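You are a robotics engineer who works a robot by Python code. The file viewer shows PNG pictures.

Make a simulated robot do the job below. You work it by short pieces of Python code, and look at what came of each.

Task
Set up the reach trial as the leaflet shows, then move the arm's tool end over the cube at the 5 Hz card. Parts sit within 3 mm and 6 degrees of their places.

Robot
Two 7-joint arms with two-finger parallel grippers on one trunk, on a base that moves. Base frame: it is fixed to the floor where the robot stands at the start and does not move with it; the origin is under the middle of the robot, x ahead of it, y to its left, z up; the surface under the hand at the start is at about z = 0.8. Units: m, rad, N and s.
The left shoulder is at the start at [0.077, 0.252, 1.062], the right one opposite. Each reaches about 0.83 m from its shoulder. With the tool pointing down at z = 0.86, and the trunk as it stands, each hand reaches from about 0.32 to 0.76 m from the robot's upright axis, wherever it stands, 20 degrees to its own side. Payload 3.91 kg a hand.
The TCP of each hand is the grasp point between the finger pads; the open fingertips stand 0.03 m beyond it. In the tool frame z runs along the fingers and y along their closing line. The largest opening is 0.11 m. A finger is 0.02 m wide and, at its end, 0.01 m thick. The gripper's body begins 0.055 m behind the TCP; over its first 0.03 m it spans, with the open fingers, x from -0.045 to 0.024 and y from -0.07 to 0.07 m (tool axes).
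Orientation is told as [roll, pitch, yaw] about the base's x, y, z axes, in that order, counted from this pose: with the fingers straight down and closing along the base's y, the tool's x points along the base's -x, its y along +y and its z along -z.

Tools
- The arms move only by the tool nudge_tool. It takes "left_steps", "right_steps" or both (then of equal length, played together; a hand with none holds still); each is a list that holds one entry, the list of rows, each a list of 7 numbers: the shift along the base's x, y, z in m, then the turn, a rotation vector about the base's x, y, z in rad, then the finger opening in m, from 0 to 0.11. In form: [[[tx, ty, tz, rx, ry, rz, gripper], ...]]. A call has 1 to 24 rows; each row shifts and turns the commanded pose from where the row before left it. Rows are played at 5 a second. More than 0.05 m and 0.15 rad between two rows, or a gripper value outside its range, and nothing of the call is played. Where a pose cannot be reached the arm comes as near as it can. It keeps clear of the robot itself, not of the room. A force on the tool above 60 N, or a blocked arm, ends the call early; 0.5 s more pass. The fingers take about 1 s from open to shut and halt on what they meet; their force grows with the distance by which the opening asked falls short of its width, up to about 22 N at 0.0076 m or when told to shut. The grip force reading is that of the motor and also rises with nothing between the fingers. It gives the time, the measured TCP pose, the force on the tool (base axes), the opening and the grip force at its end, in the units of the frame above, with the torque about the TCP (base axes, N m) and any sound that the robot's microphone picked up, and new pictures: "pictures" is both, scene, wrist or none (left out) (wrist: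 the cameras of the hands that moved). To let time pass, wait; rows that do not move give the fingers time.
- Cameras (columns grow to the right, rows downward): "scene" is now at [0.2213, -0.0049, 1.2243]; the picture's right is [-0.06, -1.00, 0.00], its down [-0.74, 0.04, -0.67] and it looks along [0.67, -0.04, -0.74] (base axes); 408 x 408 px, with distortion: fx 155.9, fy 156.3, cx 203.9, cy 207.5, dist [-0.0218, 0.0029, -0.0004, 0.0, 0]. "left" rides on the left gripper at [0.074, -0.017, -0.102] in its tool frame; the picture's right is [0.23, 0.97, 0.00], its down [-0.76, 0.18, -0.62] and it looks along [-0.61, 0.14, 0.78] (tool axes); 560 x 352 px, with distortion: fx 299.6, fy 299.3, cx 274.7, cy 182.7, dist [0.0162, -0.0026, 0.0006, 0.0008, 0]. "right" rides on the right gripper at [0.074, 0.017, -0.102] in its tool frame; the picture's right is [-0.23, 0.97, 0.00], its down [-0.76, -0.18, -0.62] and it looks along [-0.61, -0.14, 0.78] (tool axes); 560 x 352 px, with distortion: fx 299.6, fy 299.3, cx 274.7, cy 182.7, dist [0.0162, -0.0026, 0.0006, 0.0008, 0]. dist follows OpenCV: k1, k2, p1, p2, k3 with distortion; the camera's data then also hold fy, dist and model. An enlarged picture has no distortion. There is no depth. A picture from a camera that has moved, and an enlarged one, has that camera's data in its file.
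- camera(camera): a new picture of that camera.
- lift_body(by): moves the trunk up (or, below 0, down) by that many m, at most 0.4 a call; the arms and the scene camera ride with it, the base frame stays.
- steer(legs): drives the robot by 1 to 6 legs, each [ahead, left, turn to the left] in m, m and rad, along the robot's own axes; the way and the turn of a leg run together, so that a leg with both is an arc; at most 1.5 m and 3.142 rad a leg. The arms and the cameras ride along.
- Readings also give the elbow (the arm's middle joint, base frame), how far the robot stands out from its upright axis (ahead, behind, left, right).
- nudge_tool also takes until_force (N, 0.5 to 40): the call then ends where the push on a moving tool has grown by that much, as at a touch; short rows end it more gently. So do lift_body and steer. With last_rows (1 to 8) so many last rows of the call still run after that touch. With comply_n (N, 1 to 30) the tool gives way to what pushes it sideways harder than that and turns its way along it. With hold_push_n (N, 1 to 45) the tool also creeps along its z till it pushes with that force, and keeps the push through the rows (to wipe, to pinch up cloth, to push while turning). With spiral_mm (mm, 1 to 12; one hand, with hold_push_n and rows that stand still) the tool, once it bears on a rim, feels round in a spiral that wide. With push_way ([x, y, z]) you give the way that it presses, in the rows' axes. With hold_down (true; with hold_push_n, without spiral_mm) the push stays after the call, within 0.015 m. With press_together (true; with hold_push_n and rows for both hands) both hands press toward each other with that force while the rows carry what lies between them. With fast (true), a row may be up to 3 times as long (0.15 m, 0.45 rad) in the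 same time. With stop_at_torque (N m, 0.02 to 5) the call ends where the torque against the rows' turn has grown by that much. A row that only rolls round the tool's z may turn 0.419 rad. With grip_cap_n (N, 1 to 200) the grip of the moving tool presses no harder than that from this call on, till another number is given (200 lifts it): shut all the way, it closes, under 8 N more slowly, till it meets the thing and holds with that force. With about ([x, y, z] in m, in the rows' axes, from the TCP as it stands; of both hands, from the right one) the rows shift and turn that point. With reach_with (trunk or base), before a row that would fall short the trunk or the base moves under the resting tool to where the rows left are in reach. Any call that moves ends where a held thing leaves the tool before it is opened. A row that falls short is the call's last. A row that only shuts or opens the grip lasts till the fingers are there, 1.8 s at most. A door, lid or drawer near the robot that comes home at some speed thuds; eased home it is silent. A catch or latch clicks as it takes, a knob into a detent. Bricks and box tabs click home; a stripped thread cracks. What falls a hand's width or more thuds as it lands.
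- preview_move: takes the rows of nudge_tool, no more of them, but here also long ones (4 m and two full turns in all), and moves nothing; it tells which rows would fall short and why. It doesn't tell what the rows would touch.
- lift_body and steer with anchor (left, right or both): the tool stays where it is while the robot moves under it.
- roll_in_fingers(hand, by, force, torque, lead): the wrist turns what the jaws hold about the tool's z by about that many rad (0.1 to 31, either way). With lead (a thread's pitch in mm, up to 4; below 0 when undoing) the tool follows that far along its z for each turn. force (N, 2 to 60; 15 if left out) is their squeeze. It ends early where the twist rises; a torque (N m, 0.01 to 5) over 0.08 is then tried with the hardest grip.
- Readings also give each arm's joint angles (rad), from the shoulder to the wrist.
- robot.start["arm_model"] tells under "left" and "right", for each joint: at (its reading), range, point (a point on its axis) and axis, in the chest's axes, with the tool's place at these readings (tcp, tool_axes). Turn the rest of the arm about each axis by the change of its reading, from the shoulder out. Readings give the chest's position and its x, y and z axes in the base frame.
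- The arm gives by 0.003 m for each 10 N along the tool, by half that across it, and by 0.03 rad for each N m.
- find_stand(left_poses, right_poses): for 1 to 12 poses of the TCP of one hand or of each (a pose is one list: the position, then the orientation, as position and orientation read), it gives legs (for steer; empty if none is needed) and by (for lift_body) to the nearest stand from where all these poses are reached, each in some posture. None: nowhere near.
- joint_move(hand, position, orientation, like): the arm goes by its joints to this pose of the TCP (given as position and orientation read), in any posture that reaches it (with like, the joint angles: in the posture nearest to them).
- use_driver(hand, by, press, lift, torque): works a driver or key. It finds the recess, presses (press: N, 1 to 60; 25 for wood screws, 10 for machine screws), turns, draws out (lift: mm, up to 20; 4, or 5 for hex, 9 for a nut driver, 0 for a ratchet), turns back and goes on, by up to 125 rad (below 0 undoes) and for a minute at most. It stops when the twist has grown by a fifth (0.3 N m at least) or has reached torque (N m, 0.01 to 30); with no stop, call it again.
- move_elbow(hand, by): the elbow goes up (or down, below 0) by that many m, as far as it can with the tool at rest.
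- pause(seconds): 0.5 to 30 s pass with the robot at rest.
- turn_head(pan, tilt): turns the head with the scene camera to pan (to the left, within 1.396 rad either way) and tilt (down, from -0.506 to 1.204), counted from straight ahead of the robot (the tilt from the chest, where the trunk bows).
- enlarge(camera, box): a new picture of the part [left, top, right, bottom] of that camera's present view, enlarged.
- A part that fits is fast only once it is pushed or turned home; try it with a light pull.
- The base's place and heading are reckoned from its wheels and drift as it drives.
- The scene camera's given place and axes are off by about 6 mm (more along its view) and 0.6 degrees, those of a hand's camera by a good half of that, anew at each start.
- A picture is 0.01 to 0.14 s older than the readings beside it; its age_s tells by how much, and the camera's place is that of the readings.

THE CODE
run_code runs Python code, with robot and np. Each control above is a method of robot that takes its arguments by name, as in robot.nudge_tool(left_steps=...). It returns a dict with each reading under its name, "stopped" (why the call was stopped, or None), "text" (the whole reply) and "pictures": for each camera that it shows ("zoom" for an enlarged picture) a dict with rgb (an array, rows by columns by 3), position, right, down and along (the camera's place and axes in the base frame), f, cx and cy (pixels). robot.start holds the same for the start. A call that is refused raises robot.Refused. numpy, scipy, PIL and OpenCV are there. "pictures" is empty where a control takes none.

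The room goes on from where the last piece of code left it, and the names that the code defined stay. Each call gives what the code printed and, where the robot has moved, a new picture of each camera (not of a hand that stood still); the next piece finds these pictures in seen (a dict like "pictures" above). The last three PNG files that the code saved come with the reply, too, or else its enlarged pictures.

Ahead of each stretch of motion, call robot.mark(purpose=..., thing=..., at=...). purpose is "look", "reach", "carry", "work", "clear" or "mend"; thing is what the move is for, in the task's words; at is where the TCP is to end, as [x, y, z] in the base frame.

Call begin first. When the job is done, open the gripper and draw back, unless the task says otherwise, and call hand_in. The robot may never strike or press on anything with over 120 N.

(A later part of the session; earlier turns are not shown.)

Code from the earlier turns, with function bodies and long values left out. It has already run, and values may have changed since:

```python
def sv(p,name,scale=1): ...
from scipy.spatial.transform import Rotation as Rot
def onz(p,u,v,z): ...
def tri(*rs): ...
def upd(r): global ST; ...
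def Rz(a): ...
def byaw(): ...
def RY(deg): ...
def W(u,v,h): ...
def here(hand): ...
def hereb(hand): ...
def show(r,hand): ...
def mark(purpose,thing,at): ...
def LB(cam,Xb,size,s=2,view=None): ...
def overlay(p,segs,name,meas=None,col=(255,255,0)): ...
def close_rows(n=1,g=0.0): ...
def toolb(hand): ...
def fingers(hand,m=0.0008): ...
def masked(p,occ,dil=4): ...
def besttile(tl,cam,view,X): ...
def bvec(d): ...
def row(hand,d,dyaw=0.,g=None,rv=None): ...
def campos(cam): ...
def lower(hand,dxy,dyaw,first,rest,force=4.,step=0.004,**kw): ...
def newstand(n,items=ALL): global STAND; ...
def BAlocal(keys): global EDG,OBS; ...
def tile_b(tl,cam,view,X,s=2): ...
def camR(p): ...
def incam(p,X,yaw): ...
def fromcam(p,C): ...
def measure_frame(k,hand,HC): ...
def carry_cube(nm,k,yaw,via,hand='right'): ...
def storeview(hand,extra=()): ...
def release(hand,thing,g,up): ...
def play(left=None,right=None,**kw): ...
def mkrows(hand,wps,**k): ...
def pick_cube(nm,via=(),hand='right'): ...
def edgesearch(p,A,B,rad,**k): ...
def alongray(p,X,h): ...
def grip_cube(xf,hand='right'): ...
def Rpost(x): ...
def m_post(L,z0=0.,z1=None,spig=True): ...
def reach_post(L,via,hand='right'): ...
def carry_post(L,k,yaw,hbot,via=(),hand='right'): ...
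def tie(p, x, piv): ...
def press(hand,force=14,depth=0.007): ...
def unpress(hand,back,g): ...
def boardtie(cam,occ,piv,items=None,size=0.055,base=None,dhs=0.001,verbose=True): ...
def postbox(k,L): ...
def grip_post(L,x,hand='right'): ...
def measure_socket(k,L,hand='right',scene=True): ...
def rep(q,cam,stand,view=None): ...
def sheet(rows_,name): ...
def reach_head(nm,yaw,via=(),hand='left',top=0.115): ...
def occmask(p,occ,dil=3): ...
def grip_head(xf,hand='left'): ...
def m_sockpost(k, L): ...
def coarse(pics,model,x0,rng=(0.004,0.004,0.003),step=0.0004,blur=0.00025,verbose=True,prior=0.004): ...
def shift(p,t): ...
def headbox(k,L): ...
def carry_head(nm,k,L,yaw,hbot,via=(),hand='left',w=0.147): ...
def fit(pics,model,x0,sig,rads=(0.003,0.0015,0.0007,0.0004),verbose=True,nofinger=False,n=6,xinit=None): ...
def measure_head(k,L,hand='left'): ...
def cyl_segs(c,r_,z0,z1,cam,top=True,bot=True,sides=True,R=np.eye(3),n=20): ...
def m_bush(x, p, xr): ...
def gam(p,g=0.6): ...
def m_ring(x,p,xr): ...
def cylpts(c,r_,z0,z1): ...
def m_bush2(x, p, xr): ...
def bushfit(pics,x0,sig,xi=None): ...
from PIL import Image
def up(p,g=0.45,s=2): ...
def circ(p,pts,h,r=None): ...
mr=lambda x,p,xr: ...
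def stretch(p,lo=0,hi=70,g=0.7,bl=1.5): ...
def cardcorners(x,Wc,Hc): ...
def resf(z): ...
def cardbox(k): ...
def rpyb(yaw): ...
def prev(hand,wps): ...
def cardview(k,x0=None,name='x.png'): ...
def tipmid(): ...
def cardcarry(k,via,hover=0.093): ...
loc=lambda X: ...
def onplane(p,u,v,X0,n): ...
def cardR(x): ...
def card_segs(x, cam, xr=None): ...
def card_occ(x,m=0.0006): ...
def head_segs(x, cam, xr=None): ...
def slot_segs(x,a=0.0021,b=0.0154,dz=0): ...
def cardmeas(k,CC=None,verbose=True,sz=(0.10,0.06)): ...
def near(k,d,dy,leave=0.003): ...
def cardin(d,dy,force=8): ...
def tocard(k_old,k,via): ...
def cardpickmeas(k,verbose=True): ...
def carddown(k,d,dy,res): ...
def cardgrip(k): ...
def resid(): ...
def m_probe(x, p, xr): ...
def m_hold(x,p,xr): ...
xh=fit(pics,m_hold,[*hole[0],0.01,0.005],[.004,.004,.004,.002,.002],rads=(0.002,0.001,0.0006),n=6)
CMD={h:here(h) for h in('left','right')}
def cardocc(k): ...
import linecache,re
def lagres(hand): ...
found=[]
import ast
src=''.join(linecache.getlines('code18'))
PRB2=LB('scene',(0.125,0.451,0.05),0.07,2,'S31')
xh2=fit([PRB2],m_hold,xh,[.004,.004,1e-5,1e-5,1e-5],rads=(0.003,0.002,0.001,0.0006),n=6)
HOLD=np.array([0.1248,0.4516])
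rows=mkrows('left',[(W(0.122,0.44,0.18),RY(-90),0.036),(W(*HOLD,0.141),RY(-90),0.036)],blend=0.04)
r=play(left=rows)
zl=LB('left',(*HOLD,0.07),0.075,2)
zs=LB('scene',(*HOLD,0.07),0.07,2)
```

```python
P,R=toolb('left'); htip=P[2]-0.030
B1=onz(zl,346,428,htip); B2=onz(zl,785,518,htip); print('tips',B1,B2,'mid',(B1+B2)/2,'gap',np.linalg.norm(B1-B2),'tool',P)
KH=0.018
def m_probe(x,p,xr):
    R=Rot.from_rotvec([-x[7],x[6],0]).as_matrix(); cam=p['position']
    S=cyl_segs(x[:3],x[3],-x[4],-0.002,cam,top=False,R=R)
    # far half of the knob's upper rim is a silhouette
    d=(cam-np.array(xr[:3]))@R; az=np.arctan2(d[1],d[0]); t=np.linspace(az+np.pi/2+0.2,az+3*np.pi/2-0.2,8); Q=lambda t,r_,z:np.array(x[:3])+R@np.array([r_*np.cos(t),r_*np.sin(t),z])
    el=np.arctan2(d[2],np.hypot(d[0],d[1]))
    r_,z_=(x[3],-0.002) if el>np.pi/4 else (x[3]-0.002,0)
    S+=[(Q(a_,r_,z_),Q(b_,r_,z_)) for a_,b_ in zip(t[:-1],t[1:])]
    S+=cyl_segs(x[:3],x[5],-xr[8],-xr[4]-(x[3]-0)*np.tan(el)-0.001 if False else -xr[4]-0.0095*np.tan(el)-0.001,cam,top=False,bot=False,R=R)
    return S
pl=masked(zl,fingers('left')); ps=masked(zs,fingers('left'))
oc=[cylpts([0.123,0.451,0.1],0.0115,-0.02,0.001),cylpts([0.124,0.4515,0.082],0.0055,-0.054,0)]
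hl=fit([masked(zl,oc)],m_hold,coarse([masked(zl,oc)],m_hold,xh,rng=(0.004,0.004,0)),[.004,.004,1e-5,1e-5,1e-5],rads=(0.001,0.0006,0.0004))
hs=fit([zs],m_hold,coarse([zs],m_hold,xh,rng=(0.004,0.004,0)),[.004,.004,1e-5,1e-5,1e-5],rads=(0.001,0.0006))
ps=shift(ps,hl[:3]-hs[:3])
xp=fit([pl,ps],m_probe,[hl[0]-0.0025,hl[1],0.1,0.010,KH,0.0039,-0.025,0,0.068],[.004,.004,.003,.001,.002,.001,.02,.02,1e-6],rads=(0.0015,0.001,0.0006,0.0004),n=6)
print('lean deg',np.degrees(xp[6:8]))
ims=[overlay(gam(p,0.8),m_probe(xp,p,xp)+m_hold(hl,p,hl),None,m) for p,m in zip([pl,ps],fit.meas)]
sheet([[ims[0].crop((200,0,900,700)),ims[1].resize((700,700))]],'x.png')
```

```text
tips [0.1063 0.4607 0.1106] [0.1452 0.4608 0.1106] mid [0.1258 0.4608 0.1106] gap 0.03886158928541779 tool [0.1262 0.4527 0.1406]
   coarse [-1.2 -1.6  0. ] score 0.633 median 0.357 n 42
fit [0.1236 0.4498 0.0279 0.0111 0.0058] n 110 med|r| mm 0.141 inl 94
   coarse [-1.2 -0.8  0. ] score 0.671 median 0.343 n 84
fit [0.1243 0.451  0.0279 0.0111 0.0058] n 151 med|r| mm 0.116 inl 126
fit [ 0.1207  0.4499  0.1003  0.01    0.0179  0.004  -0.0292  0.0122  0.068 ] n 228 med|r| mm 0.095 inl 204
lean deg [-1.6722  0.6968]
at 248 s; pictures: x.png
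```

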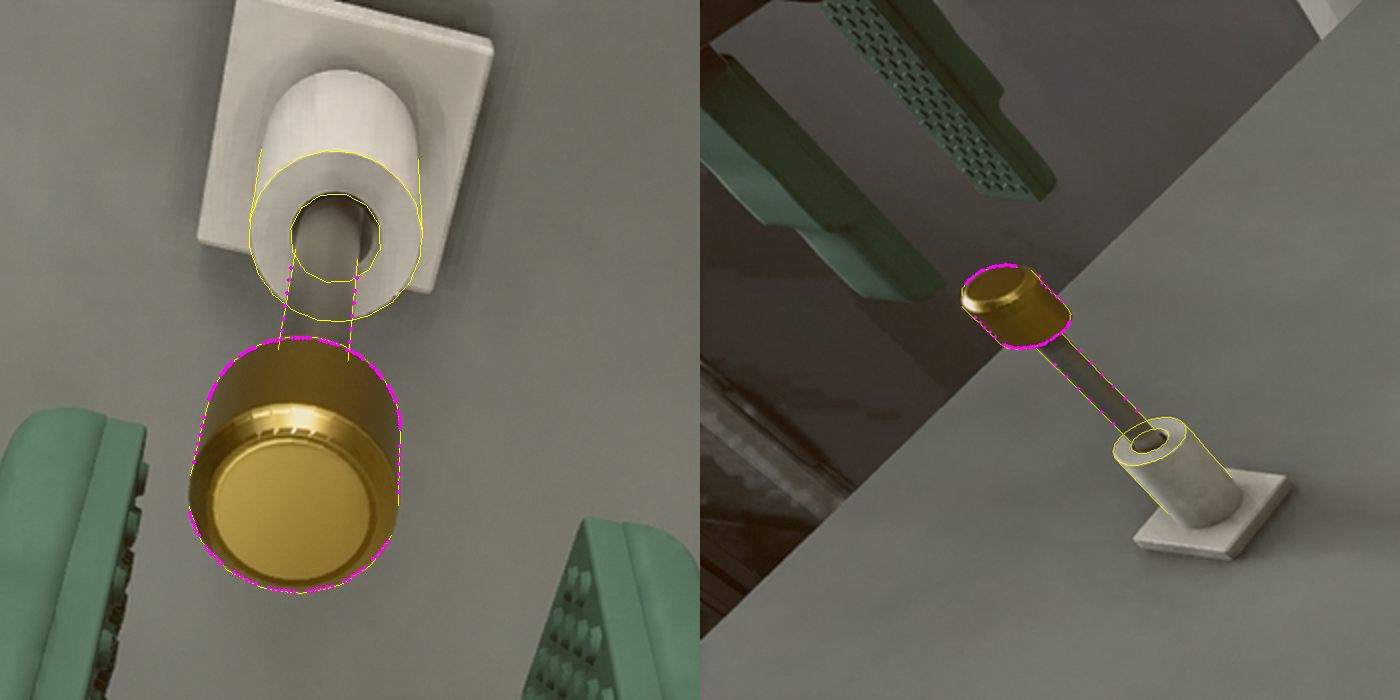

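```python
MIDL=incam(zl,np.array([0.1258,0.4522,0.1106]),0.0)
print(np.round(lagres('left')*1e3,1))
r=lower('left',np.array([-0.0024,-0.0023])-lagres('left')[:2]*0.6,0,0.012,0.0138,force=3,step=0.007)
zl=LB('left',(*HOLD,0.07),0.075,2)
oc=[cylpts([0.122,0.450,0.1],0.0115,-0.02,0.001),cylpts([0.1235,0.4505,0.082],0.0055,-0.054,0)]+fingers('left')
pl=masked(zl,fingers('left'))
x0=xp.copy(); x0[:3]=coarse([pl],m_probe,xp,rng=(0.003,0.003,0))[:3]
xq=fit([pl],m_probe,x0,[.004,.004,.001,1e-5,1e-5,1e-5,.003,.003,1e-6],rads=(0.001,0.0006,0.0004),n=6)
M=fromcam(zl,MIDL)[0]; print('holder axis - tips',np.round((xq[:2]+hl[:2]-xp[:2]-M[:2])*1e3,2),'grip depth',np.round((xq[2]-M[2])*1e3,1))
overlay(gam(pl,0.8),m_probe(xq,pl,xq),'x.png',fit.meas[0])
```

```text
[-1.  -0.8  0.3]
   [left] rows 4 moved-commanded (board, mm) [-0.3 -1.6 -0.1]
left t=249.4 b=[0.1241 0.4492 0.1147] yaw=-89.80 rp=[-0.17 -0.17] F=[-0.5, -0.2, -0.2] T=[-0.01, 0.01, 0.04] w=0.0361 gf=0.1 elbow=[-0.1612  0.5552  0.2537] q=[2.196, 1.674, -1.457, 1.888, 1.623, -1.744, -1.115] stopped=None
   > left joints allow a turn about the tool's z of: [1.745, -4.014]
   went (mm): camera [ -2.5  -2.5 -25.1] tcp [ -2.1  -3.4 -25.9]
   coarse [0.2 0.6 0. ] score 0.748 median 0.286 n 54
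fit [ 0.1206  0.4508  0.1005  0.01    0.0179  0.004  -0.0304  0.0118  0.068 ] n 125 med|r| mm 0.057 inl 122
holder axis - tips [-0.02  0.66] grip depth 15.2
at 249 s; pictures: scene, left, x.png
```

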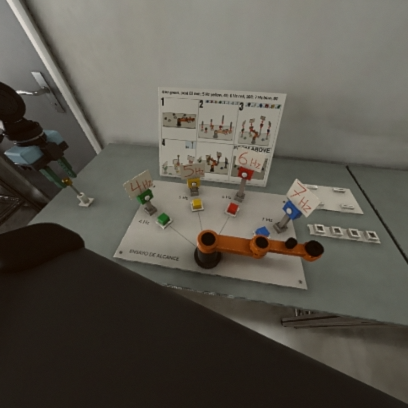

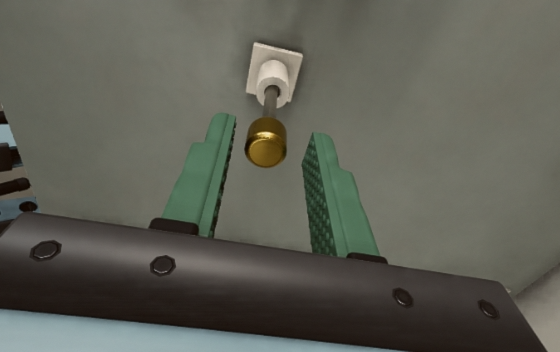

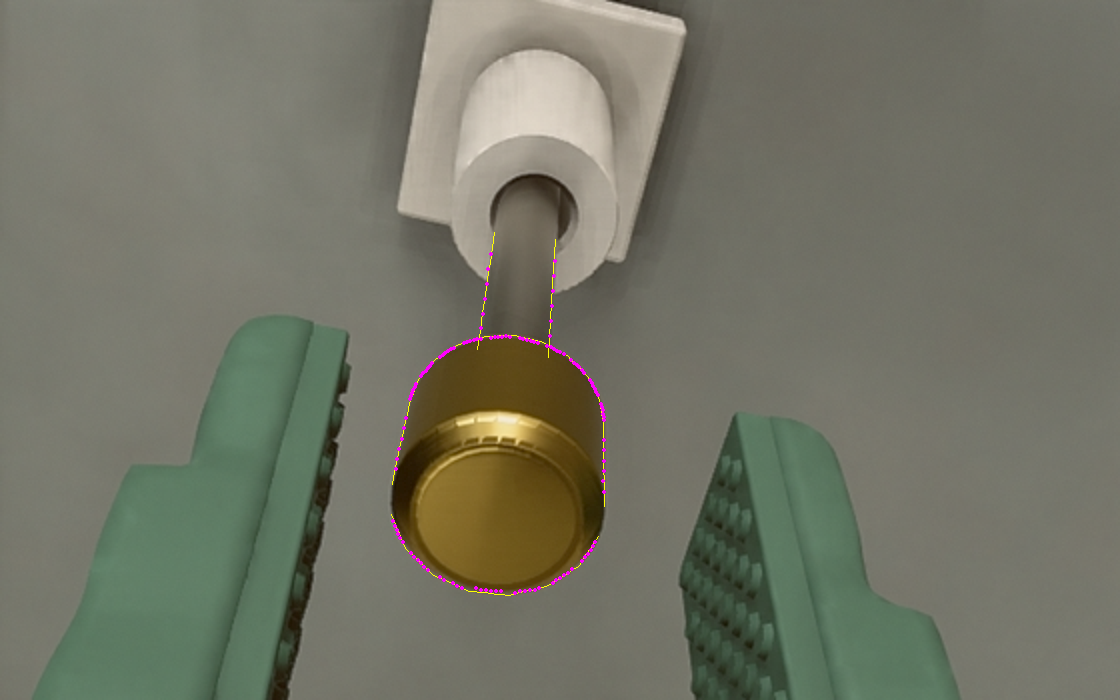

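```python
print(prev('left',[(W(*HOLD,0.18),RY(-90)),(W(0.04,0.30,0.27),RY(-90)),(W(-0.005,0.05,0.288),RY(-90)),(W(0,-0.21,0.288),RY(-90)),(W(0,-0.21,0.158),RY(-90))]))
r=play(left=close_rows(1,0.0),grip_cap_n=16); show(r,'left')
zl=LB('left',(*HOLD,0.07),0.075,2); zs=LB('scene',(*HOLD,0.07),0.07,2)
pl=masked(zl,fingers('left'))
x0=xq.copy(); x0[0]+=0.0029; x0[6]=0; x0[:3]=coarse([pl],m_probe,x0,rng=(0.003,0.003,0))[:3]
xq2=fit([pl],m_probe,x0,[.004,.004,.001,1e-5,1e-5,1e-5,.02,.01,1e-6],rads=(0.001,0.0006,0.0004),n=6)
overlay(gam(pl,0.8),m_probe(xq2,pl,xq2),'x.png',fit.meas[0]); sv(gam(zs,0.8),'y.png')
```

```text
left hand would fall short: row 3, 4, 5 (row 3: the arm would meet the robot's body; short by 0.049 m and 0.0 rad; another posture of the arm reaches the last pose; with reach_with the robot looks for a place from which the rows are in reach)
   [left] rows 1 moved-commanded (board, mm) [0. 0. 0.]
left t=250.4 b=[0.1241 0.4492 0.1147] yaw=-89.80 rp=[-0.17 -0.17] F=[-0.8, -0.5, -0.3] T=[0.0, -0.01, -0.02] w=0.0189 gf=14.6 elbow=[-0.1612  0.5552  0.2537] q=[2.196, 1.676, -1.456, 1.888, 1.623, -1.744, -1.115] stopped=None
   > left joints allow a turn about the tool's z of: [1.745, -4.014]
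   coarse [-0.2  0.2  0. ] score 0.730 median 0.304 n 35
fit [ 0.1233  0.4507  0.1002  0.01    0.0179  0.004  -0.0065  0.0104  0.068 ] n 81 med|r| mm 0.047 inl 78
at 250 s; pictures: scene, left, x.png, y.png
```

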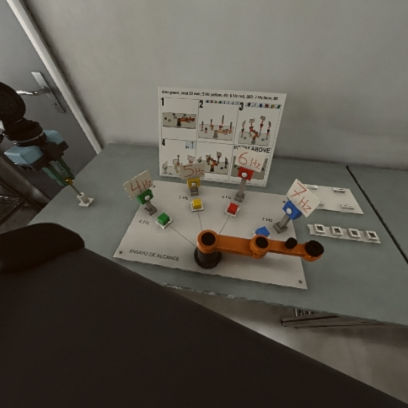

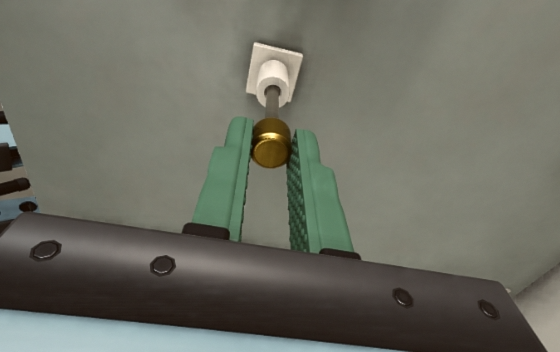

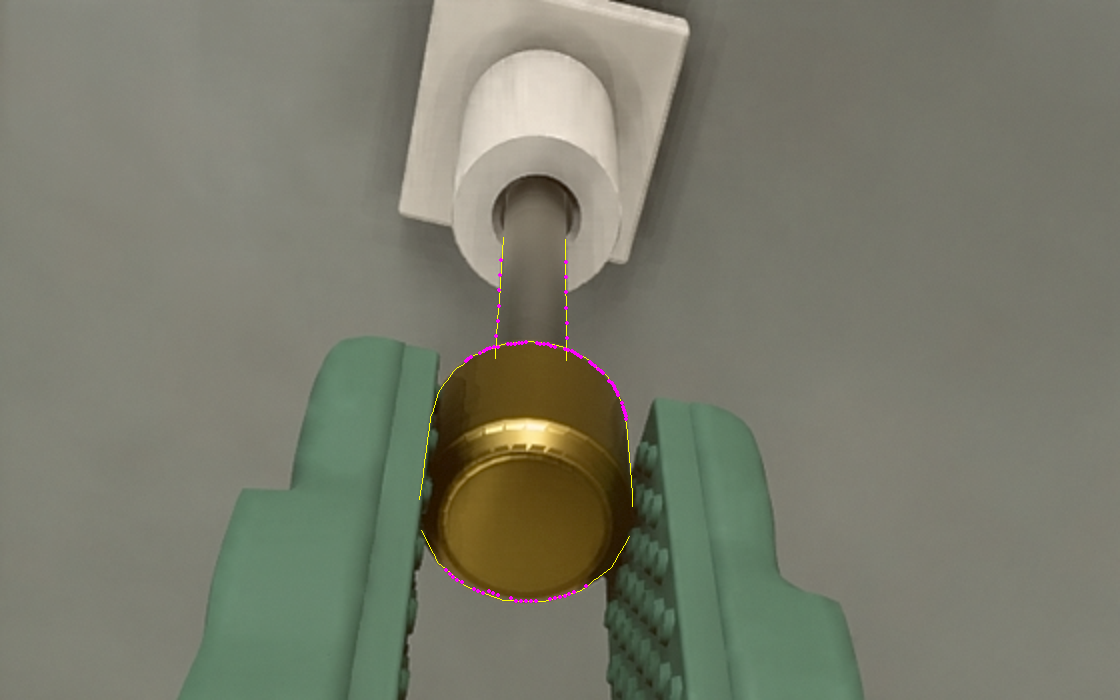

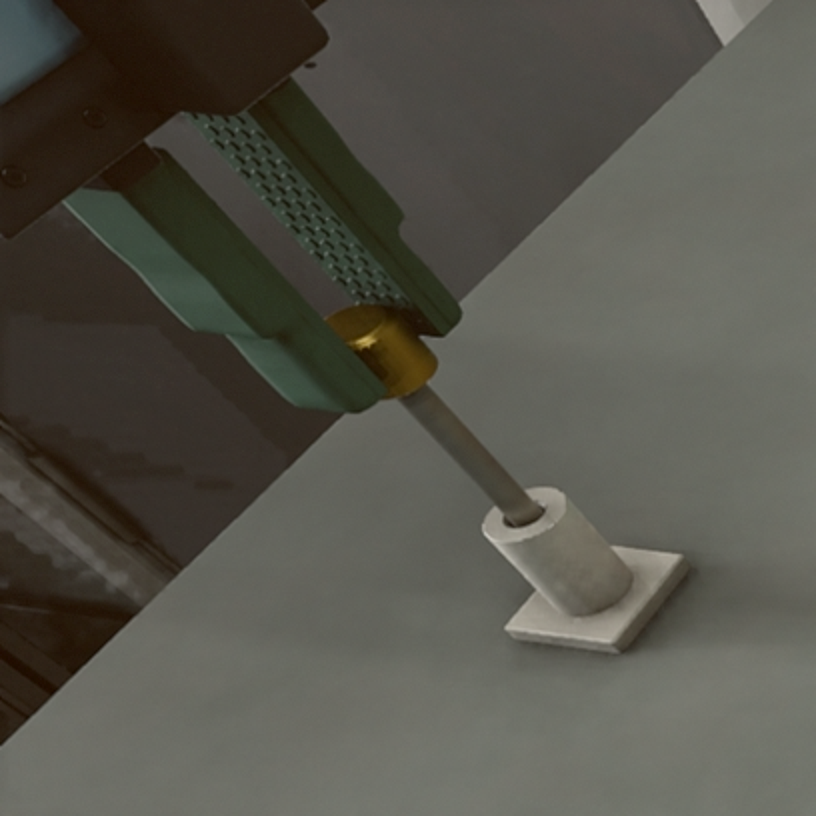

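```python
def tryrows(wps,**k):
    rows=mkrows('left',wps,**k); return len(rows),robot.preview_move(left_steps=[rows[:24]])['text'][:260]
p0=hereb('left')[0]
for um,hh in((0.03,0.268),(0.06,0.268),(0.09,0.268),(0.12,0.268)):
    wps=[(W(p0[0],p0[1],0.175),None),(W(0.04,0.30,0.24),RY(-90)),(W(um,0.10,0.262),RY(-90)),(W(um,-0.08,hh),RY(-90)),(W(0.0,-0.21,hh),RY(-90))]
    print(um,hh,tryrows(wps,blend=0.03))
```

```text
0.03 0.268 (20, 'every row is in reach')
0.06 0.268 (20, 'every row is in reach')
0.09 0.268 (21, 'every row is in reach')
0.12 0.268 (21, 'every row is in reach')
at 250 s; pictures: scene
```

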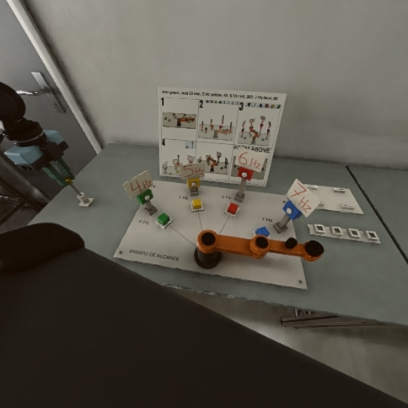

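```python
mark('carry','probe',W(0,-0.210,0.1605))
r=play(left=[row('left',(0,0,0.005))]*8,until_force=5); show(r,'left')
if not r['stopped']:
    p0=hereb('left')[0]
    wps=[(W(p0[0],p0[1],0.19),None),(W(0.03,0.30,0.25),RY(-90)),(W(0.045,0.10,0.266),RY(-90)),(W(0.05,-0.10,0.27),RY(-90)),(W(0.03,-0.19,0.27),RY(-90)),(W(0.0,-0.2105,0.268),RY(-90))]
    rows=mkrows('left',wps,blend=0.03); print(len(rows))
    r=play(left=rows); show(r,'left')
    zl=LB('left',(0,-0.21,0.18),0.09,2); zs=LB('scene',(0,-0.21,0.17),0.07,2)
    sv(gam(zl,0.6),'x.png'); sv(gam(zs,0.6),'y.png')
```

```text
[left] rows 8 moved-commanded (board, mm) [-0.7  0.6  0.6]
left t=252.5 b=[0.1234 0.4499 0.1553] yaw=-89.80 rp=[-0.17 -0.17] F=[0.0, -0.5, -0.7] T=[-0.02, 0.02, 0.02] w=0.0188 gf=14.6 elbow=[-0.1523  0.5521  0.2559] q=[2.231, 1.648, -1.368, 1.861, 1.655, -1.862, -1.108] stopped=None
   > left joints allow a turn about the tool's z of: [1.745, -4.014]
20
Traceback (most recent call last):
  File "code143", line 7, in <module>
    r=play(left=rows); show(r,'left')
  File "code46", line 5, in play
    r=_play1(left=left,right=right,**kw)
  File "code32", line 6, in play
    r=_play0(left=left,right=right,**kw)
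  File "code24", line 54, in play
    if 'every row is in reach' not in t: raise RuntimeError(t)
                                         ^^^^^^^^^^^^^^^^^^^^^
RuntimeError: left hand would fall short: row 13, 14, 15, 16, 17, 18, 19, 20 (row 13: joint 2 at its end (1 is at the shoulder); short by 0.003 m and 0.0 rad; another posture of the arm reaches the last pose; with reach_with the robot looks for a place from which the rows are in reach)
at 252 s; pictures: scene, left
```

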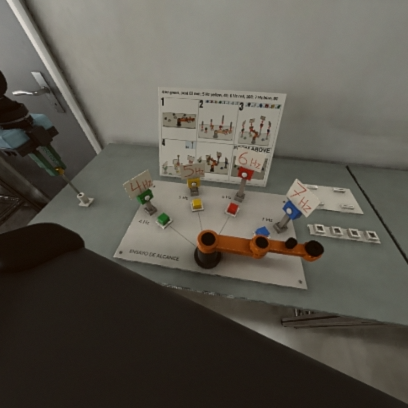

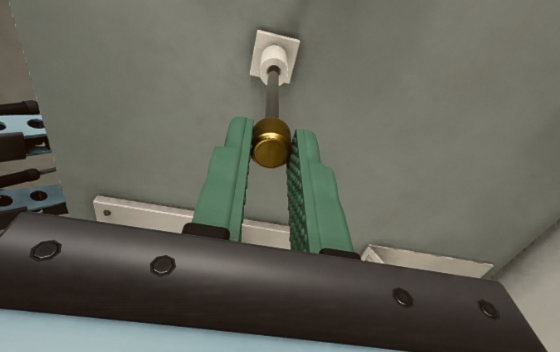

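```python
zl=LB('left',(*HOLD,0.08),0.075,2); zs=LB('scene',(*HOLD,0.075),0.07,2); sheet([[Image.fromarray(gam(zl,0.8)['rgb']).crop((200,0,900,700)),Image.fromarray(gam(zs,0.8)['rgb'])]],'x.png')
p0=hereb('left')[0]
print(robot.start['arm_model']['left'])
for nm,via in {'a':[(0.04,0.30,0.24),(0.06,0.10,0.262),(0.06,-0.08,0.268)],'b':[(0.03,0.30,0.24),(0.045,0.10,0.25),(0.06,-0.08,0.262)],'c':[(0.035,0.30,0.235),(0.045,0.18,0.24),(0.08,0.05,0.25),(0.06,-0.10,0.265)],'d':[(0.03,0.30,0.24),(0.045,0.16,0.245),(0.10,0.02,0.255),(0.06,-0.12,0.268)]}.items():
    wps=[(W(p0[0],p0[1],0.18),None)]+[(W(*q),RY(-90)) for q in via]+[(W(0.0,-0.2105,0.268),RY(-90))]
    print(nm,tryrows(wps,blend=0.03))
```

```text
{'at': [2.39512, 0.66323, -1.19311, 2.23472, 2.08235, -1.84464, 1.68389], 'range': [[-1.15192, 2.96706], [-0.40143, 2.56563], [-2.56563, 2.56563], [0.03491, 2.51327], [-2.86234, 2.86234], [-2.00713, 2.00713], [-3.00197, 3.00197]], 'point': [[0.02, 0.182, 0.0], [0.02, 0.252, 0.0], [0.0734, 0.3135, 0.0577], [0.2016, 0.4349, 0.2126], [0.1932, 0.3419, 0.2556], [0.1437, 0.1422, 0.2914], [0.173, 0.1421, 0.2449]], 'axis': [[0.0, -1.0, 0.0], [-0.7341, 0.0, 0.6791], [-0.5351, -0.6157, -0.5784], [0.8365, -0.2906, -0.4645], [0.2369, 0.9562, -0.1717], [-0.8404, 0.1129, -0.5301], [-0.5334, 0.0012, 0.8458]], 'slides': [False, False, False, False, False, False, False], 'tcp': [0.245, 0.142, 0.1307], 'tool_axes': [[-0.8458, 0.0001, -0.5334], [0.0007, 1.0, -0.0009], [0.5334, -0.0012, -0.8458]]}
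a (20, 'every row is in reach')
b (20, 'left hand would fall short: row 14, 15, 16, 17, 18, 19, 20 (row 14: joint 2 at its end (1 is at the shoulder); short by 0.038 m and 0.0 rad; another posture of the arm reaches the last pose; with reach_with the robot looks for a place from which the rows are i')
c (20, 'every row is in reach')
d (20, 'left hand would fall short: row 13, 14, 15, 16, 17, 18, 19, 20 (row 13: joint 2 at its end (1 is at the shoulder); short by 0.01 m and 0.0 rad; another posture of the arm reaches the last pose; with reach_with the robot looks for a place from which the rows ar')
at 252 s; pictures: scene, x.png
```

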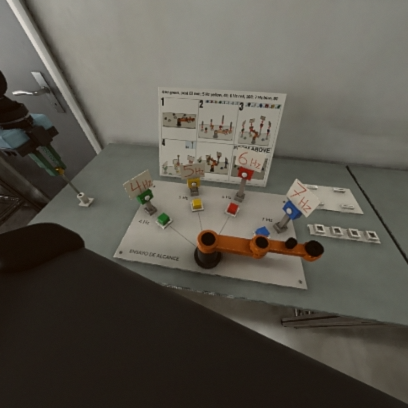

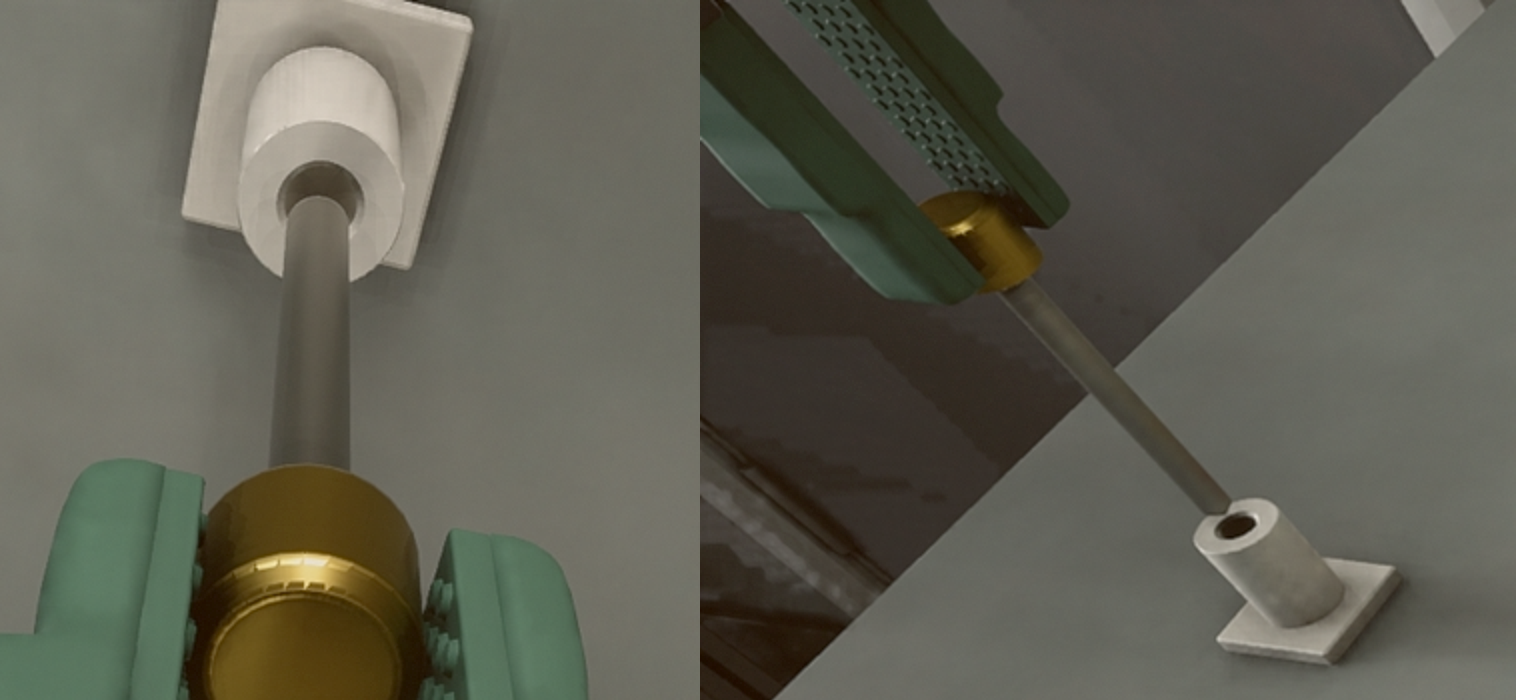

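```python
def testpath(via,hh=0.266,extra=True,yawend=-90):
    wps=[(W(p0[0],p0[1],0.18),None)]+[(W(*q[:3]),RY(q[3] if len(q)>3 else -90)) for q in via]+[(W(0.0,-0.2105,hh),RY(yawend))]
    rows=mkrows('left',wps,blend=0.03); ex=[row('left',(0,-0.02,0.008)),row('left',(0,0.02,-0.058)),row('left',(0,0,-0.058))]
    t=robot.preview_move(left_steps=[(rows+ex)[:24]])['text']
    return len(rows),('OK' if 'every row' in t else t[28:190])
V={'a':[(0.04,0.30,0.24),(0.06,0.10,0.262),(0.06,-0.08,0.268)],
'c':[(0.035,0.30,0.235),(0.045,0.18,0.24),(0.08,0.05,0.25),(0.06,-0.10,0.265)],
'e':[(0.09,0.32,0.29),(0.10,0.18,0.295),(0.10,0.0,0.28),(0.06,-0.12,0.268)],
'f':[(0.035,0.30,0.215),(0.045,0.18,0.215),(0.08,0.05,0.22),(0.07,-0.08,0.235),(0.04,-0.17,0.262)],
'g':[(0.035,0.30,0.20),(0.045,0.18,0.20),(0.085,0.05,0.20),(0.07,-0.10,0.21),(0.045,-0.17,0.25)]}
rng=np.random.default_rng(0)
for nm,via in V.items():
    print(nm,testpath(via),[testpath([tuple(np.array(q)+rng.normal(0,0.004,3)) for q in via])[1][:2] for _ in range(5)])
```

```text
a (20, "row 21 (row 21: the arm would meet the robot's body; short by 0.004 m and 0.0 rad; another posture of the arm reaches the last pose; with reach_with the robot loo") ['ro', 'ro', 'ro', 'ro', 'ro']
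c (20, "row 21 (row 21: the arm would meet the robot's body; short by 0.006 m and 0.0 rad; another posture of the arm reaches the last pose; with reach_with the robot loo") ['ro', 'ro', 'ro', 'ro', 'ro']
e (20, 'row 13, 14, 15, 16, 17, 18, 19, 20, 21, 22, 23 (row 13: joint 2 at its end (1 is at the shoulder); short by 0.017 m and 0.0 rad; another posture of the arm reache') ['ro', 'ro', 'ro', 'ro', 'ro']
f (20, "row 21 (row 21: the arm would meet the robot's body; short by 0.011 m and 0.0 rad; another posture of the arm reaches the last pose; with reach_with the robot loo") ['ro', 'ro', 'ro', 'ro', 'ro']
g (20, "row 21 (row 21: the arm would meet the robot's body; short by 0.011 m and 0.0 rad; another posture of the arm reaches the last pose; with reach_with the robot loo") ['ro', 'ro', 'ro', 'ro', 'ro']
at 252 s; pictures: scene
```

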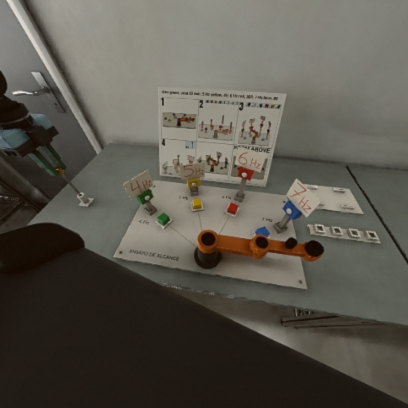

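```python
mark('carry','probe',W(0,-0.210,0.1605))
r=robot.lift_body(by=0.08); upd(r); print(r['text'])
CMD={h:here(h) for h in('left','right')}
p0=hereb('left')[0]; print(hereb('left'))
def testpath(via,hh=0.262,yawend=-90):
    wps=[(W(*q[:3]),RY(q[3] if len(q)>3 else -90)) for q in via]+[(W(0.0,-0.2105,hh),RY(yawend))]
    rows=mkrows('left',wps,blend=0.03); ex=[row('left',(0,-0.02,0.008)),row('left',(0,0.02,-0.058)),row('left',(0,0,-0.058))]
    t=robot.preview_move(left_steps=[(rows+ex)[:24]])['text']
    return len(rows),('OK' if 'every row' in t else t[28:190])
V={'a':[(0.03,0.30,0.255),(0.045,0.12,0.265),(0.055,-0.08,0.268),(0.035,-0.18,0.268)],
'c':[(0.03,0.30,0.25),(0.045,0.18,0.255),(0.07,0.05,0.26),(0.055,-0.13,0.268)]}
for nm,via in V.items():
    print(nm,testpath(via),[testpath([tuple(np.array(q)+rng.normal(0,0.004,3)) for q in via])[1][:8] for _ in range(4)])
```

```text
time: 253.9
left_position: [0.778, 0.5125, 1.0473]
left_orientation: [-0.006, -0.001, -1.857]
left_wrist_force: [-0.1, -0.4, -1.1]
left_wrist_torque: [-0.02, -0.02, -0.01]
left_grip_width: 0.0188
left_grip_force: 14.5
left_joint angles: [1.569, 1.614, -0.85, 1.817, 1.66, -1.827, -1.112]
left_elbow: [0.5404, 0.6927, 1.1574]
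right_position: [0.3203, -0.3792, 1.1174]
right_orientation: [-0.005, -0.009, -2.836]
right_wrist_force: [1.4, -0.5, 0.8]
right_wrist_torque: [0.0, 0.0, 0.03]
right_grip_width: 0.0299
right_grip_force: 0.1
right_joint angles: [2.21, 1.316, -1.288, 1.805, -1.403, 2.014, -0.295]
right_elbow: [0.0479, -0.351, 1.1734]
trunk travel left (down, up): [-0.406, 0.109]
robot x, y, heading: [0.1827, 0.2213, -0.525]
stands out: [0.512, 0.288, 0.644, 0.634]
chest position: [0.2177, 0.201, 1.1541]
chest axes: [[0.7783, -0.4486, -0.4392], [0.4993, 0.8664, -0.0001], [0.3806, -0.2192, 0.8984]]
head pan, tilt: [0.4, 0.899]
(array([0.1245, 0.4484, 0.2333]), np.float64(-89.91553569603214))
a (19, 'OK') ['OK', 'OK', 'OK', 'OK']
c (19, 'OK') ['OK', 'OK', 'OK', 'OK']
at 254 s; pictures: scene, right, left
```

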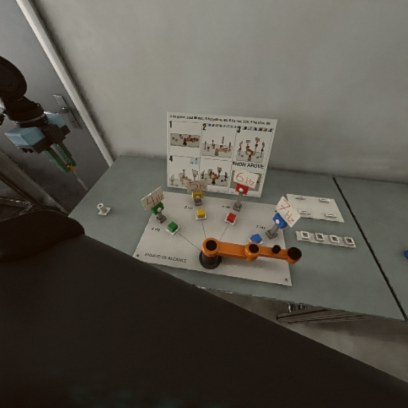

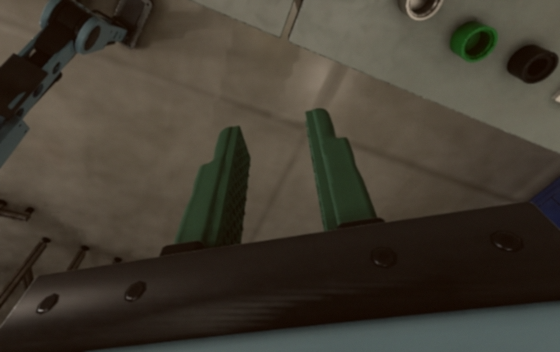

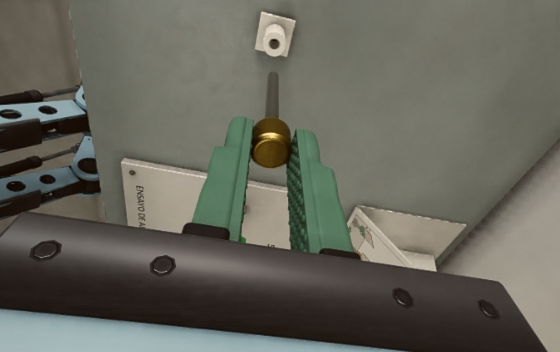

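```python
wps=[(W(*q),RY(-90)) for q in V['a']]+[(W(0.0,-0.2105,0.263),RY(-90))]
rows=mkrows('left',wps,blend=0.03); print(len(rows))
r=play(left=rows); show(r,'left')
zl=LB('left',(0,-0.21,0.18),0.09,2); zs=LB('scene',(0,-0.21,0.17),0.07,2)
sv(gam(zl,0.6),'x.png'); sv(gam(zs,0.6),'y.png')
```

```text
19
   [left] rows 19 moved-commanded (board, mm) [-0.9 -0.9  0.5]
left t=258.2 b=[-0.0009 -0.2114  0.2635] yaw=-90.20 rp=[0.06 0.29] F=[0.4, 0.6, -0.9] T=[-0.01, 0.01, -0.03] w=0.0188 gf=15.1 elbow=[0.0418 0.0909 0.41  ] q=[2.251, -0.122, -1.44, 1.431, 1.78, -1.705, 0.243] stopped=None
   > left joints allow a turn about the tool's z of: [3.142, -2.967]
at 258 s; pictures: scene, left, x.png, y.png
```

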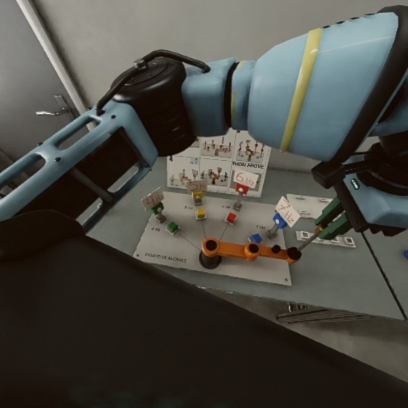

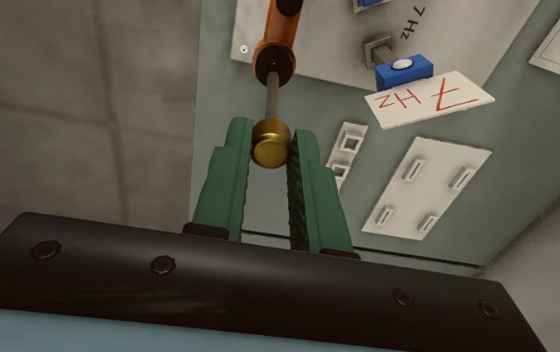

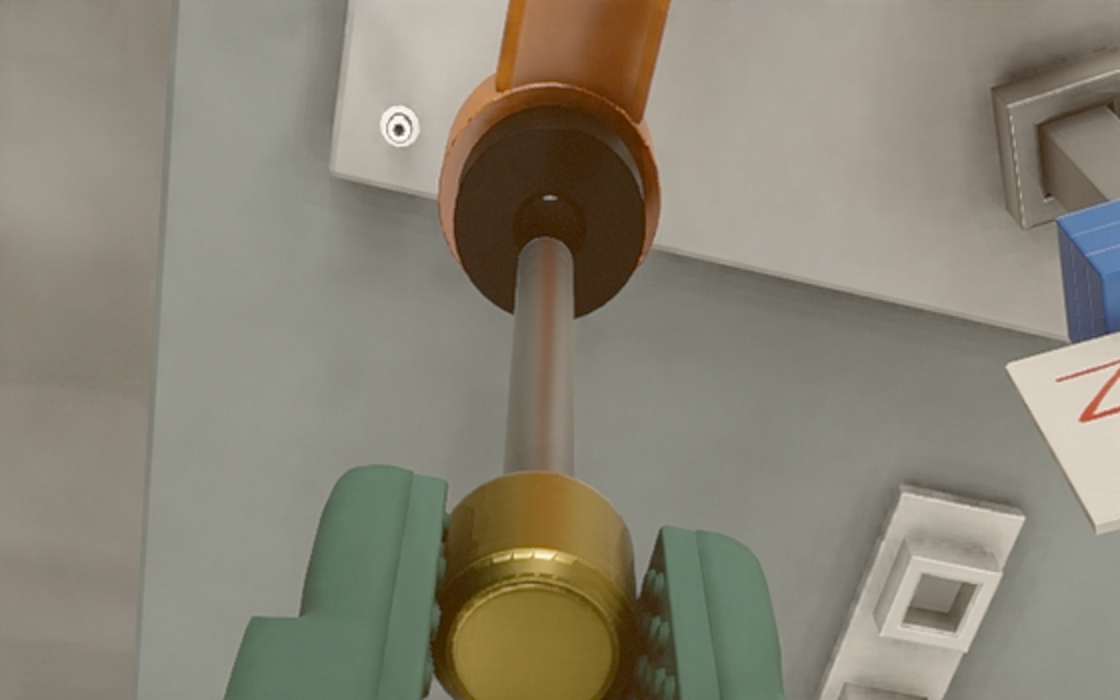

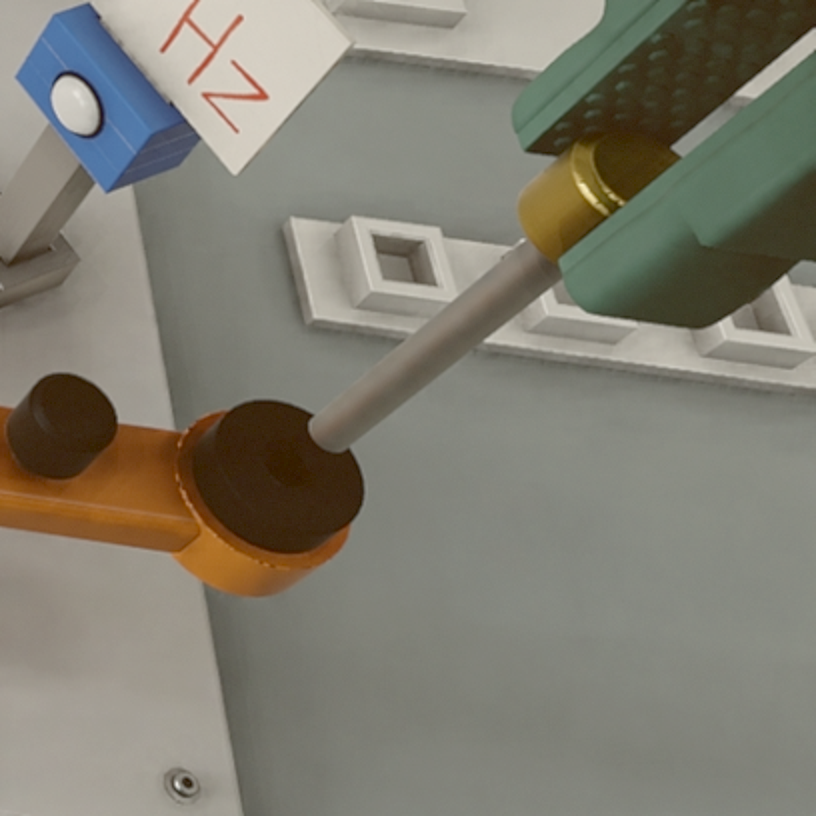

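```python
RR=0.004
def probe_segs(x,cam,xr=None):
    # x: tip centre(3), tilts(2), rod length
    xr=x if xr is None else xr
    R=Rot.from_rotvec([-x[4],x[3],0]).as_matrix(); c=np.array(x[:3]); d=(cam-c)@R; el=np.arctan2(d[2]-xr[5],np.hypot(d[0],d[1]))
    S=cyl_segs(c,RR,0,0.03,cam,top=False,R=R,n=12)+cyl_segs(c,RR,0.03,xr[5]-0.0095*np.tan(el)-0.002,cam,top=False,bot=False,R=R)
    S+=cyl_segs(c,0.010,x[5],x[5]+0.016,cam,top=False,R=R,n=16)
    return S
def bush_segs(x,cam):
    c=np.array(x[:3]); return cyl_segs(c,0.015,-0.012,0,cam,n=24)+cyl_segs(c,0.0052,0,0,cam,bot=False,sides=False,n=12)
def probe_occ(x):
    R=Rot.from_rotvec([-x[4],x[3],0]).as_matrix(); return [cylpts([0,0,0],RR+0.0006,-0.0006,x[5])@R.T+x[:3],cylpts([0,0,0],0.0106,x[5]-0.0006,x[5]+0.0186)@R.T+x[:3]]
def probemeas(prior=None,verbose=True):
    P,R=toolb('left'); fo=fingers('left'); hm=(0.128+P[2]-0.03)/2
    zl=gam(LB('left',(P[0],P[1],hm),0.08,2),0.6); zs=gam(LB('scene',(P[0],P[1],hm),0.06,2),0.6)
    if prior is None: x0=np.r_[P+R@np.array([0,0,0.1205]),0,0.008,0.088]
    else:
        X,_,Rc=fromcam(zl,prior[0]); ax=camR(zl)@prior[1]; x0=np.r_[X,ax[0],ax[1],prior[2]]
    b0=np.r_[-0.001,-0.210,0.128]; o={}
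    mp=lambda x,p,xr:probe_segs(x,p['position'],xr); mb=lambda x,p,xr:bush_segs(x,p['position'])
    for nm,p in(('L',zl),('S',zs)):
        pc=masked(p,fo); xc=coarse([pc],mp,x0,rng=(0.004,0.004,0),verbose=False)
        xc=fit([pc],mp,x0,[.004,.004,.001,.01,.01,.002],rads=(0.001,0.0006,0.0004),n=8,xinit=xc,verbose=False)
        pb=masked(p,fo+probe_occ(xc)); xb=coarse([pb],mb,b0,rng=(0.005,0.005,0),verbose=False)
        xb=fit([pb],mb,b0,[.005,.005,1e-5],rads=(0.0008,0.0005,0.0004),n=6,xinit=xb,verbose=False)
        o[nm]=(pc,pb,xc,xb)
        if verbose: print('  ',nm,np.round(xc,4),np.round(xb,4))
    pics=[dict(o['L'][0],w='Lc'),dict(o['L'][1],w='Lb'),dict(o['S'][0],w='Sc'),dict(o['S'][1],w='Sb')]
    def model(x,p,xr):
        t=x[9:12] if p['w'][0]=='S' else np.zeros(3); tr=xr[9:12] if p['w'][0]=='S' else np.zeros(3)
        S=probe_segs(x[:6],p['position']-tr,xr[:6]) if p['w'][1]=='c' else bush_segs(x[6:9],p['position']-tr)
        return [(A+t,B+t) for A,B in S]
    xL,bL,xS,bS=o['L'][2],o['L'][3],o['S'][2],o['S'][3]; t=bS-bL; un=lambda v:v/np.linalg.norm(v)
    X,e=tri((zl['position'],un(xL[:3]-zl['position'])),(zs['position']-t,un(xS[:3]-zs['position'])))
    x=fit(pics,model,np.r_[x0,b0,0,0,0],[.004,.004,.004,.02,.02,.004 if prior is None else 1e-4,.004,.004,.002,.003,.003,.003],rads=(0.0012,0.0007,0.0004),n=8,xinit=np.r_[X,xL[3:],bL,t],verbose=verbose)
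    d=x[6:9]-x[:3]; print('   hole-tip: du %.2f dv %.2f gap %.2f mm; lean'%(*(d*[1e3,1e3,-1e3]),),np.round(np.degrees(x[3:5]),2),'L',round(x[5],4),'tri err',round(e[0]*1e3,2),'lag',np.round(lagres('left')*1e3,1))
    ims=[]
    for j,p in enumerate((zl,zs)):
        im=overlay(p,model(x,pics[2*j],x)+model(x,pics[2*j+1],x),None,list(fit.meas[2*j])+list(fit.meas[2*j+1])); ims.append(im.crop((200,0,900,700)) if j==0 else im)
    sheet([ims[::-1]],'x.png')
    probemeas.x=x; probemeas.prior=(incam(zl,x[:3],0),camR(zl).T@np.array([x[3],x[4],1.]),x[5])
    return d,x[3:5]
d,lean=probemeas()
```

```text
L [-0.0005 -0.2092  0.1436 -0.0092  0.0027  0.0894] [ 0.0001 -0.2089  0.128 ]
   S [ 0.0005 -0.2119  0.1429 -0.0136 -0.0041  0.0872] [-0.0001 -0.2108  0.128 ]
fit [-0.0007 -0.2081  0.147  -0.0083 -0.0072  0.0865  0.     -0.2085  0.1293
  0.0007 -0.0033 -0.0031] n 900 med|r| mm 0.090 inl 801
   hole-tip: du 0.72 dv -0.46 gap 17.77 mm; lean [-0.47 -0.41] L 0.0865 tri err 0.02 lag [ 0.7  0.6 -0.4]
at 258 s; pictures: x.png
```

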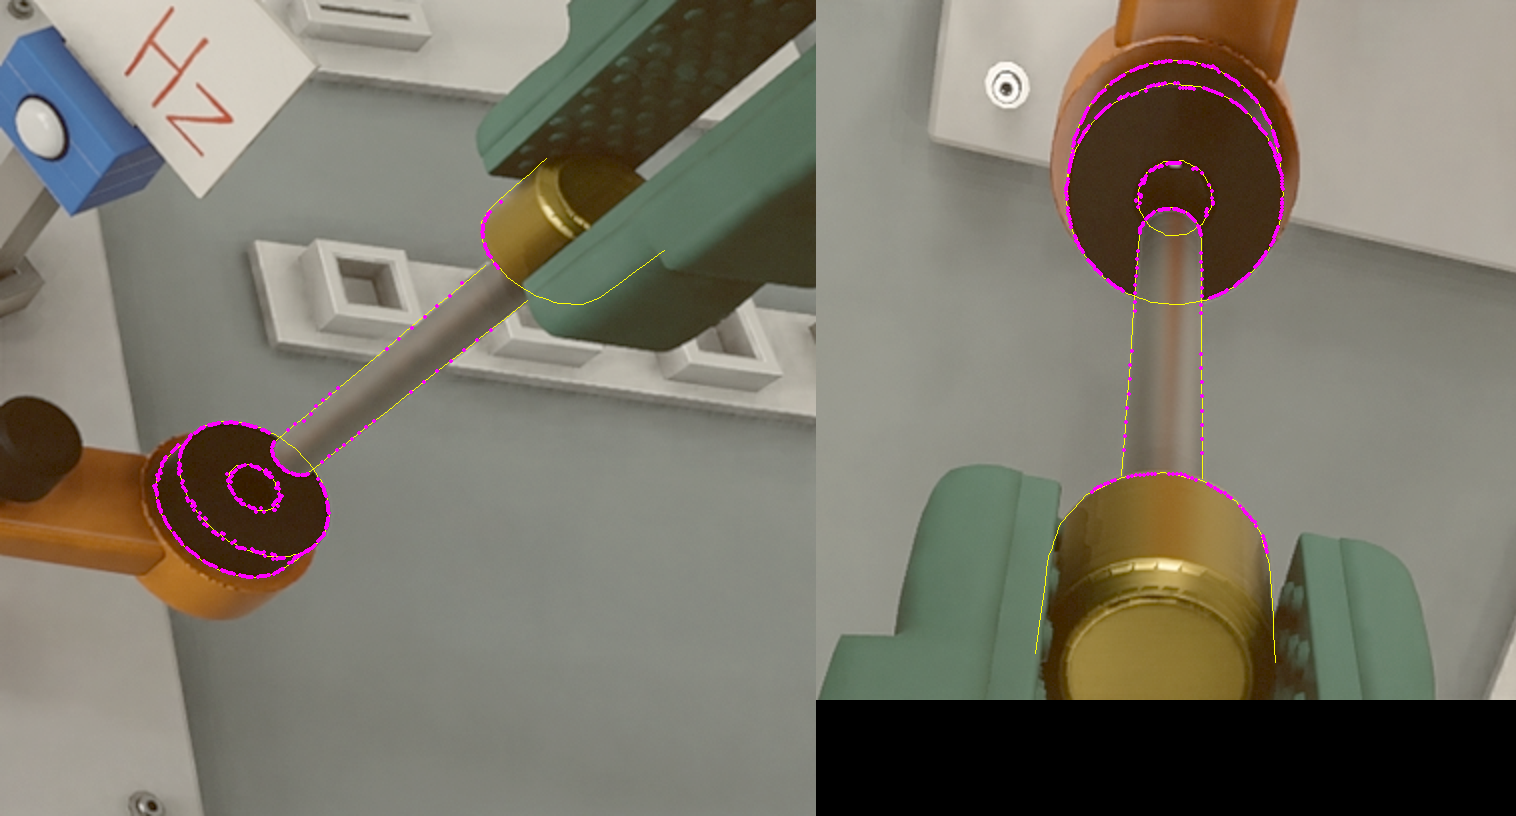

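```python
c=d[:2]-0.5*lagres('left')[:2]; dz=d[2]+0.0035
r=play(left=[row('left',(c[0]*.6,c[1]*.6,dz*.45)),row('left',(c[0]*.4,c[1]*.4,dz*.4)),row('left',(0,0,dz*.15))]); show(r,'left')
d,lean=probemeas(probemeas.prior)
```

```text
[left] rows 3 moved-commanded (board, mm) [1.3 0.7 1.6]
left t=259.1 b=[ 0.0007 -0.2114  0.2508] yaw=-90.32 rp=[0.06 0.29] F=[0.2, -0.3, -0.7] T=[-0.03, -0.03, -0.01] w=0.0188 gf=14.7 elbow=[0.0476 0.0922 0.4027] q=[2.244, -0.117, -1.47, 1.443, 1.777, -1.676, 0.243] stopped=None
   > left joints allow a turn about the tool's z of: [3.142, -2.793]
   L [-0.0005 -0.2092  0.1324 -0.0064 -0.0077  0.0864] [-0.0009 -0.2098  0.128 ]
   S [ 0.0001 -0.2102  0.1321 -0.0082 -0.0086  0.0859] [-0.0002 -0.2107  0.128 ]
fit [-0.0005 -0.2092  0.1323 -0.0065 -0.0075  0.0865 -0.0009 -0.2097  0.1285
  0.0019 -0.0024 -0.0028] n 843 med|r| mm 0.084 inl 774
   hole-tip: du -0.46 dv -0.48 gap 3.87 mm; lean [-0.37 -0.43] L 0.0865 tri err 0.02 lag [-0.4 -0.1 -1.4]
at 259 s; pictures: scene, left, x.png
```

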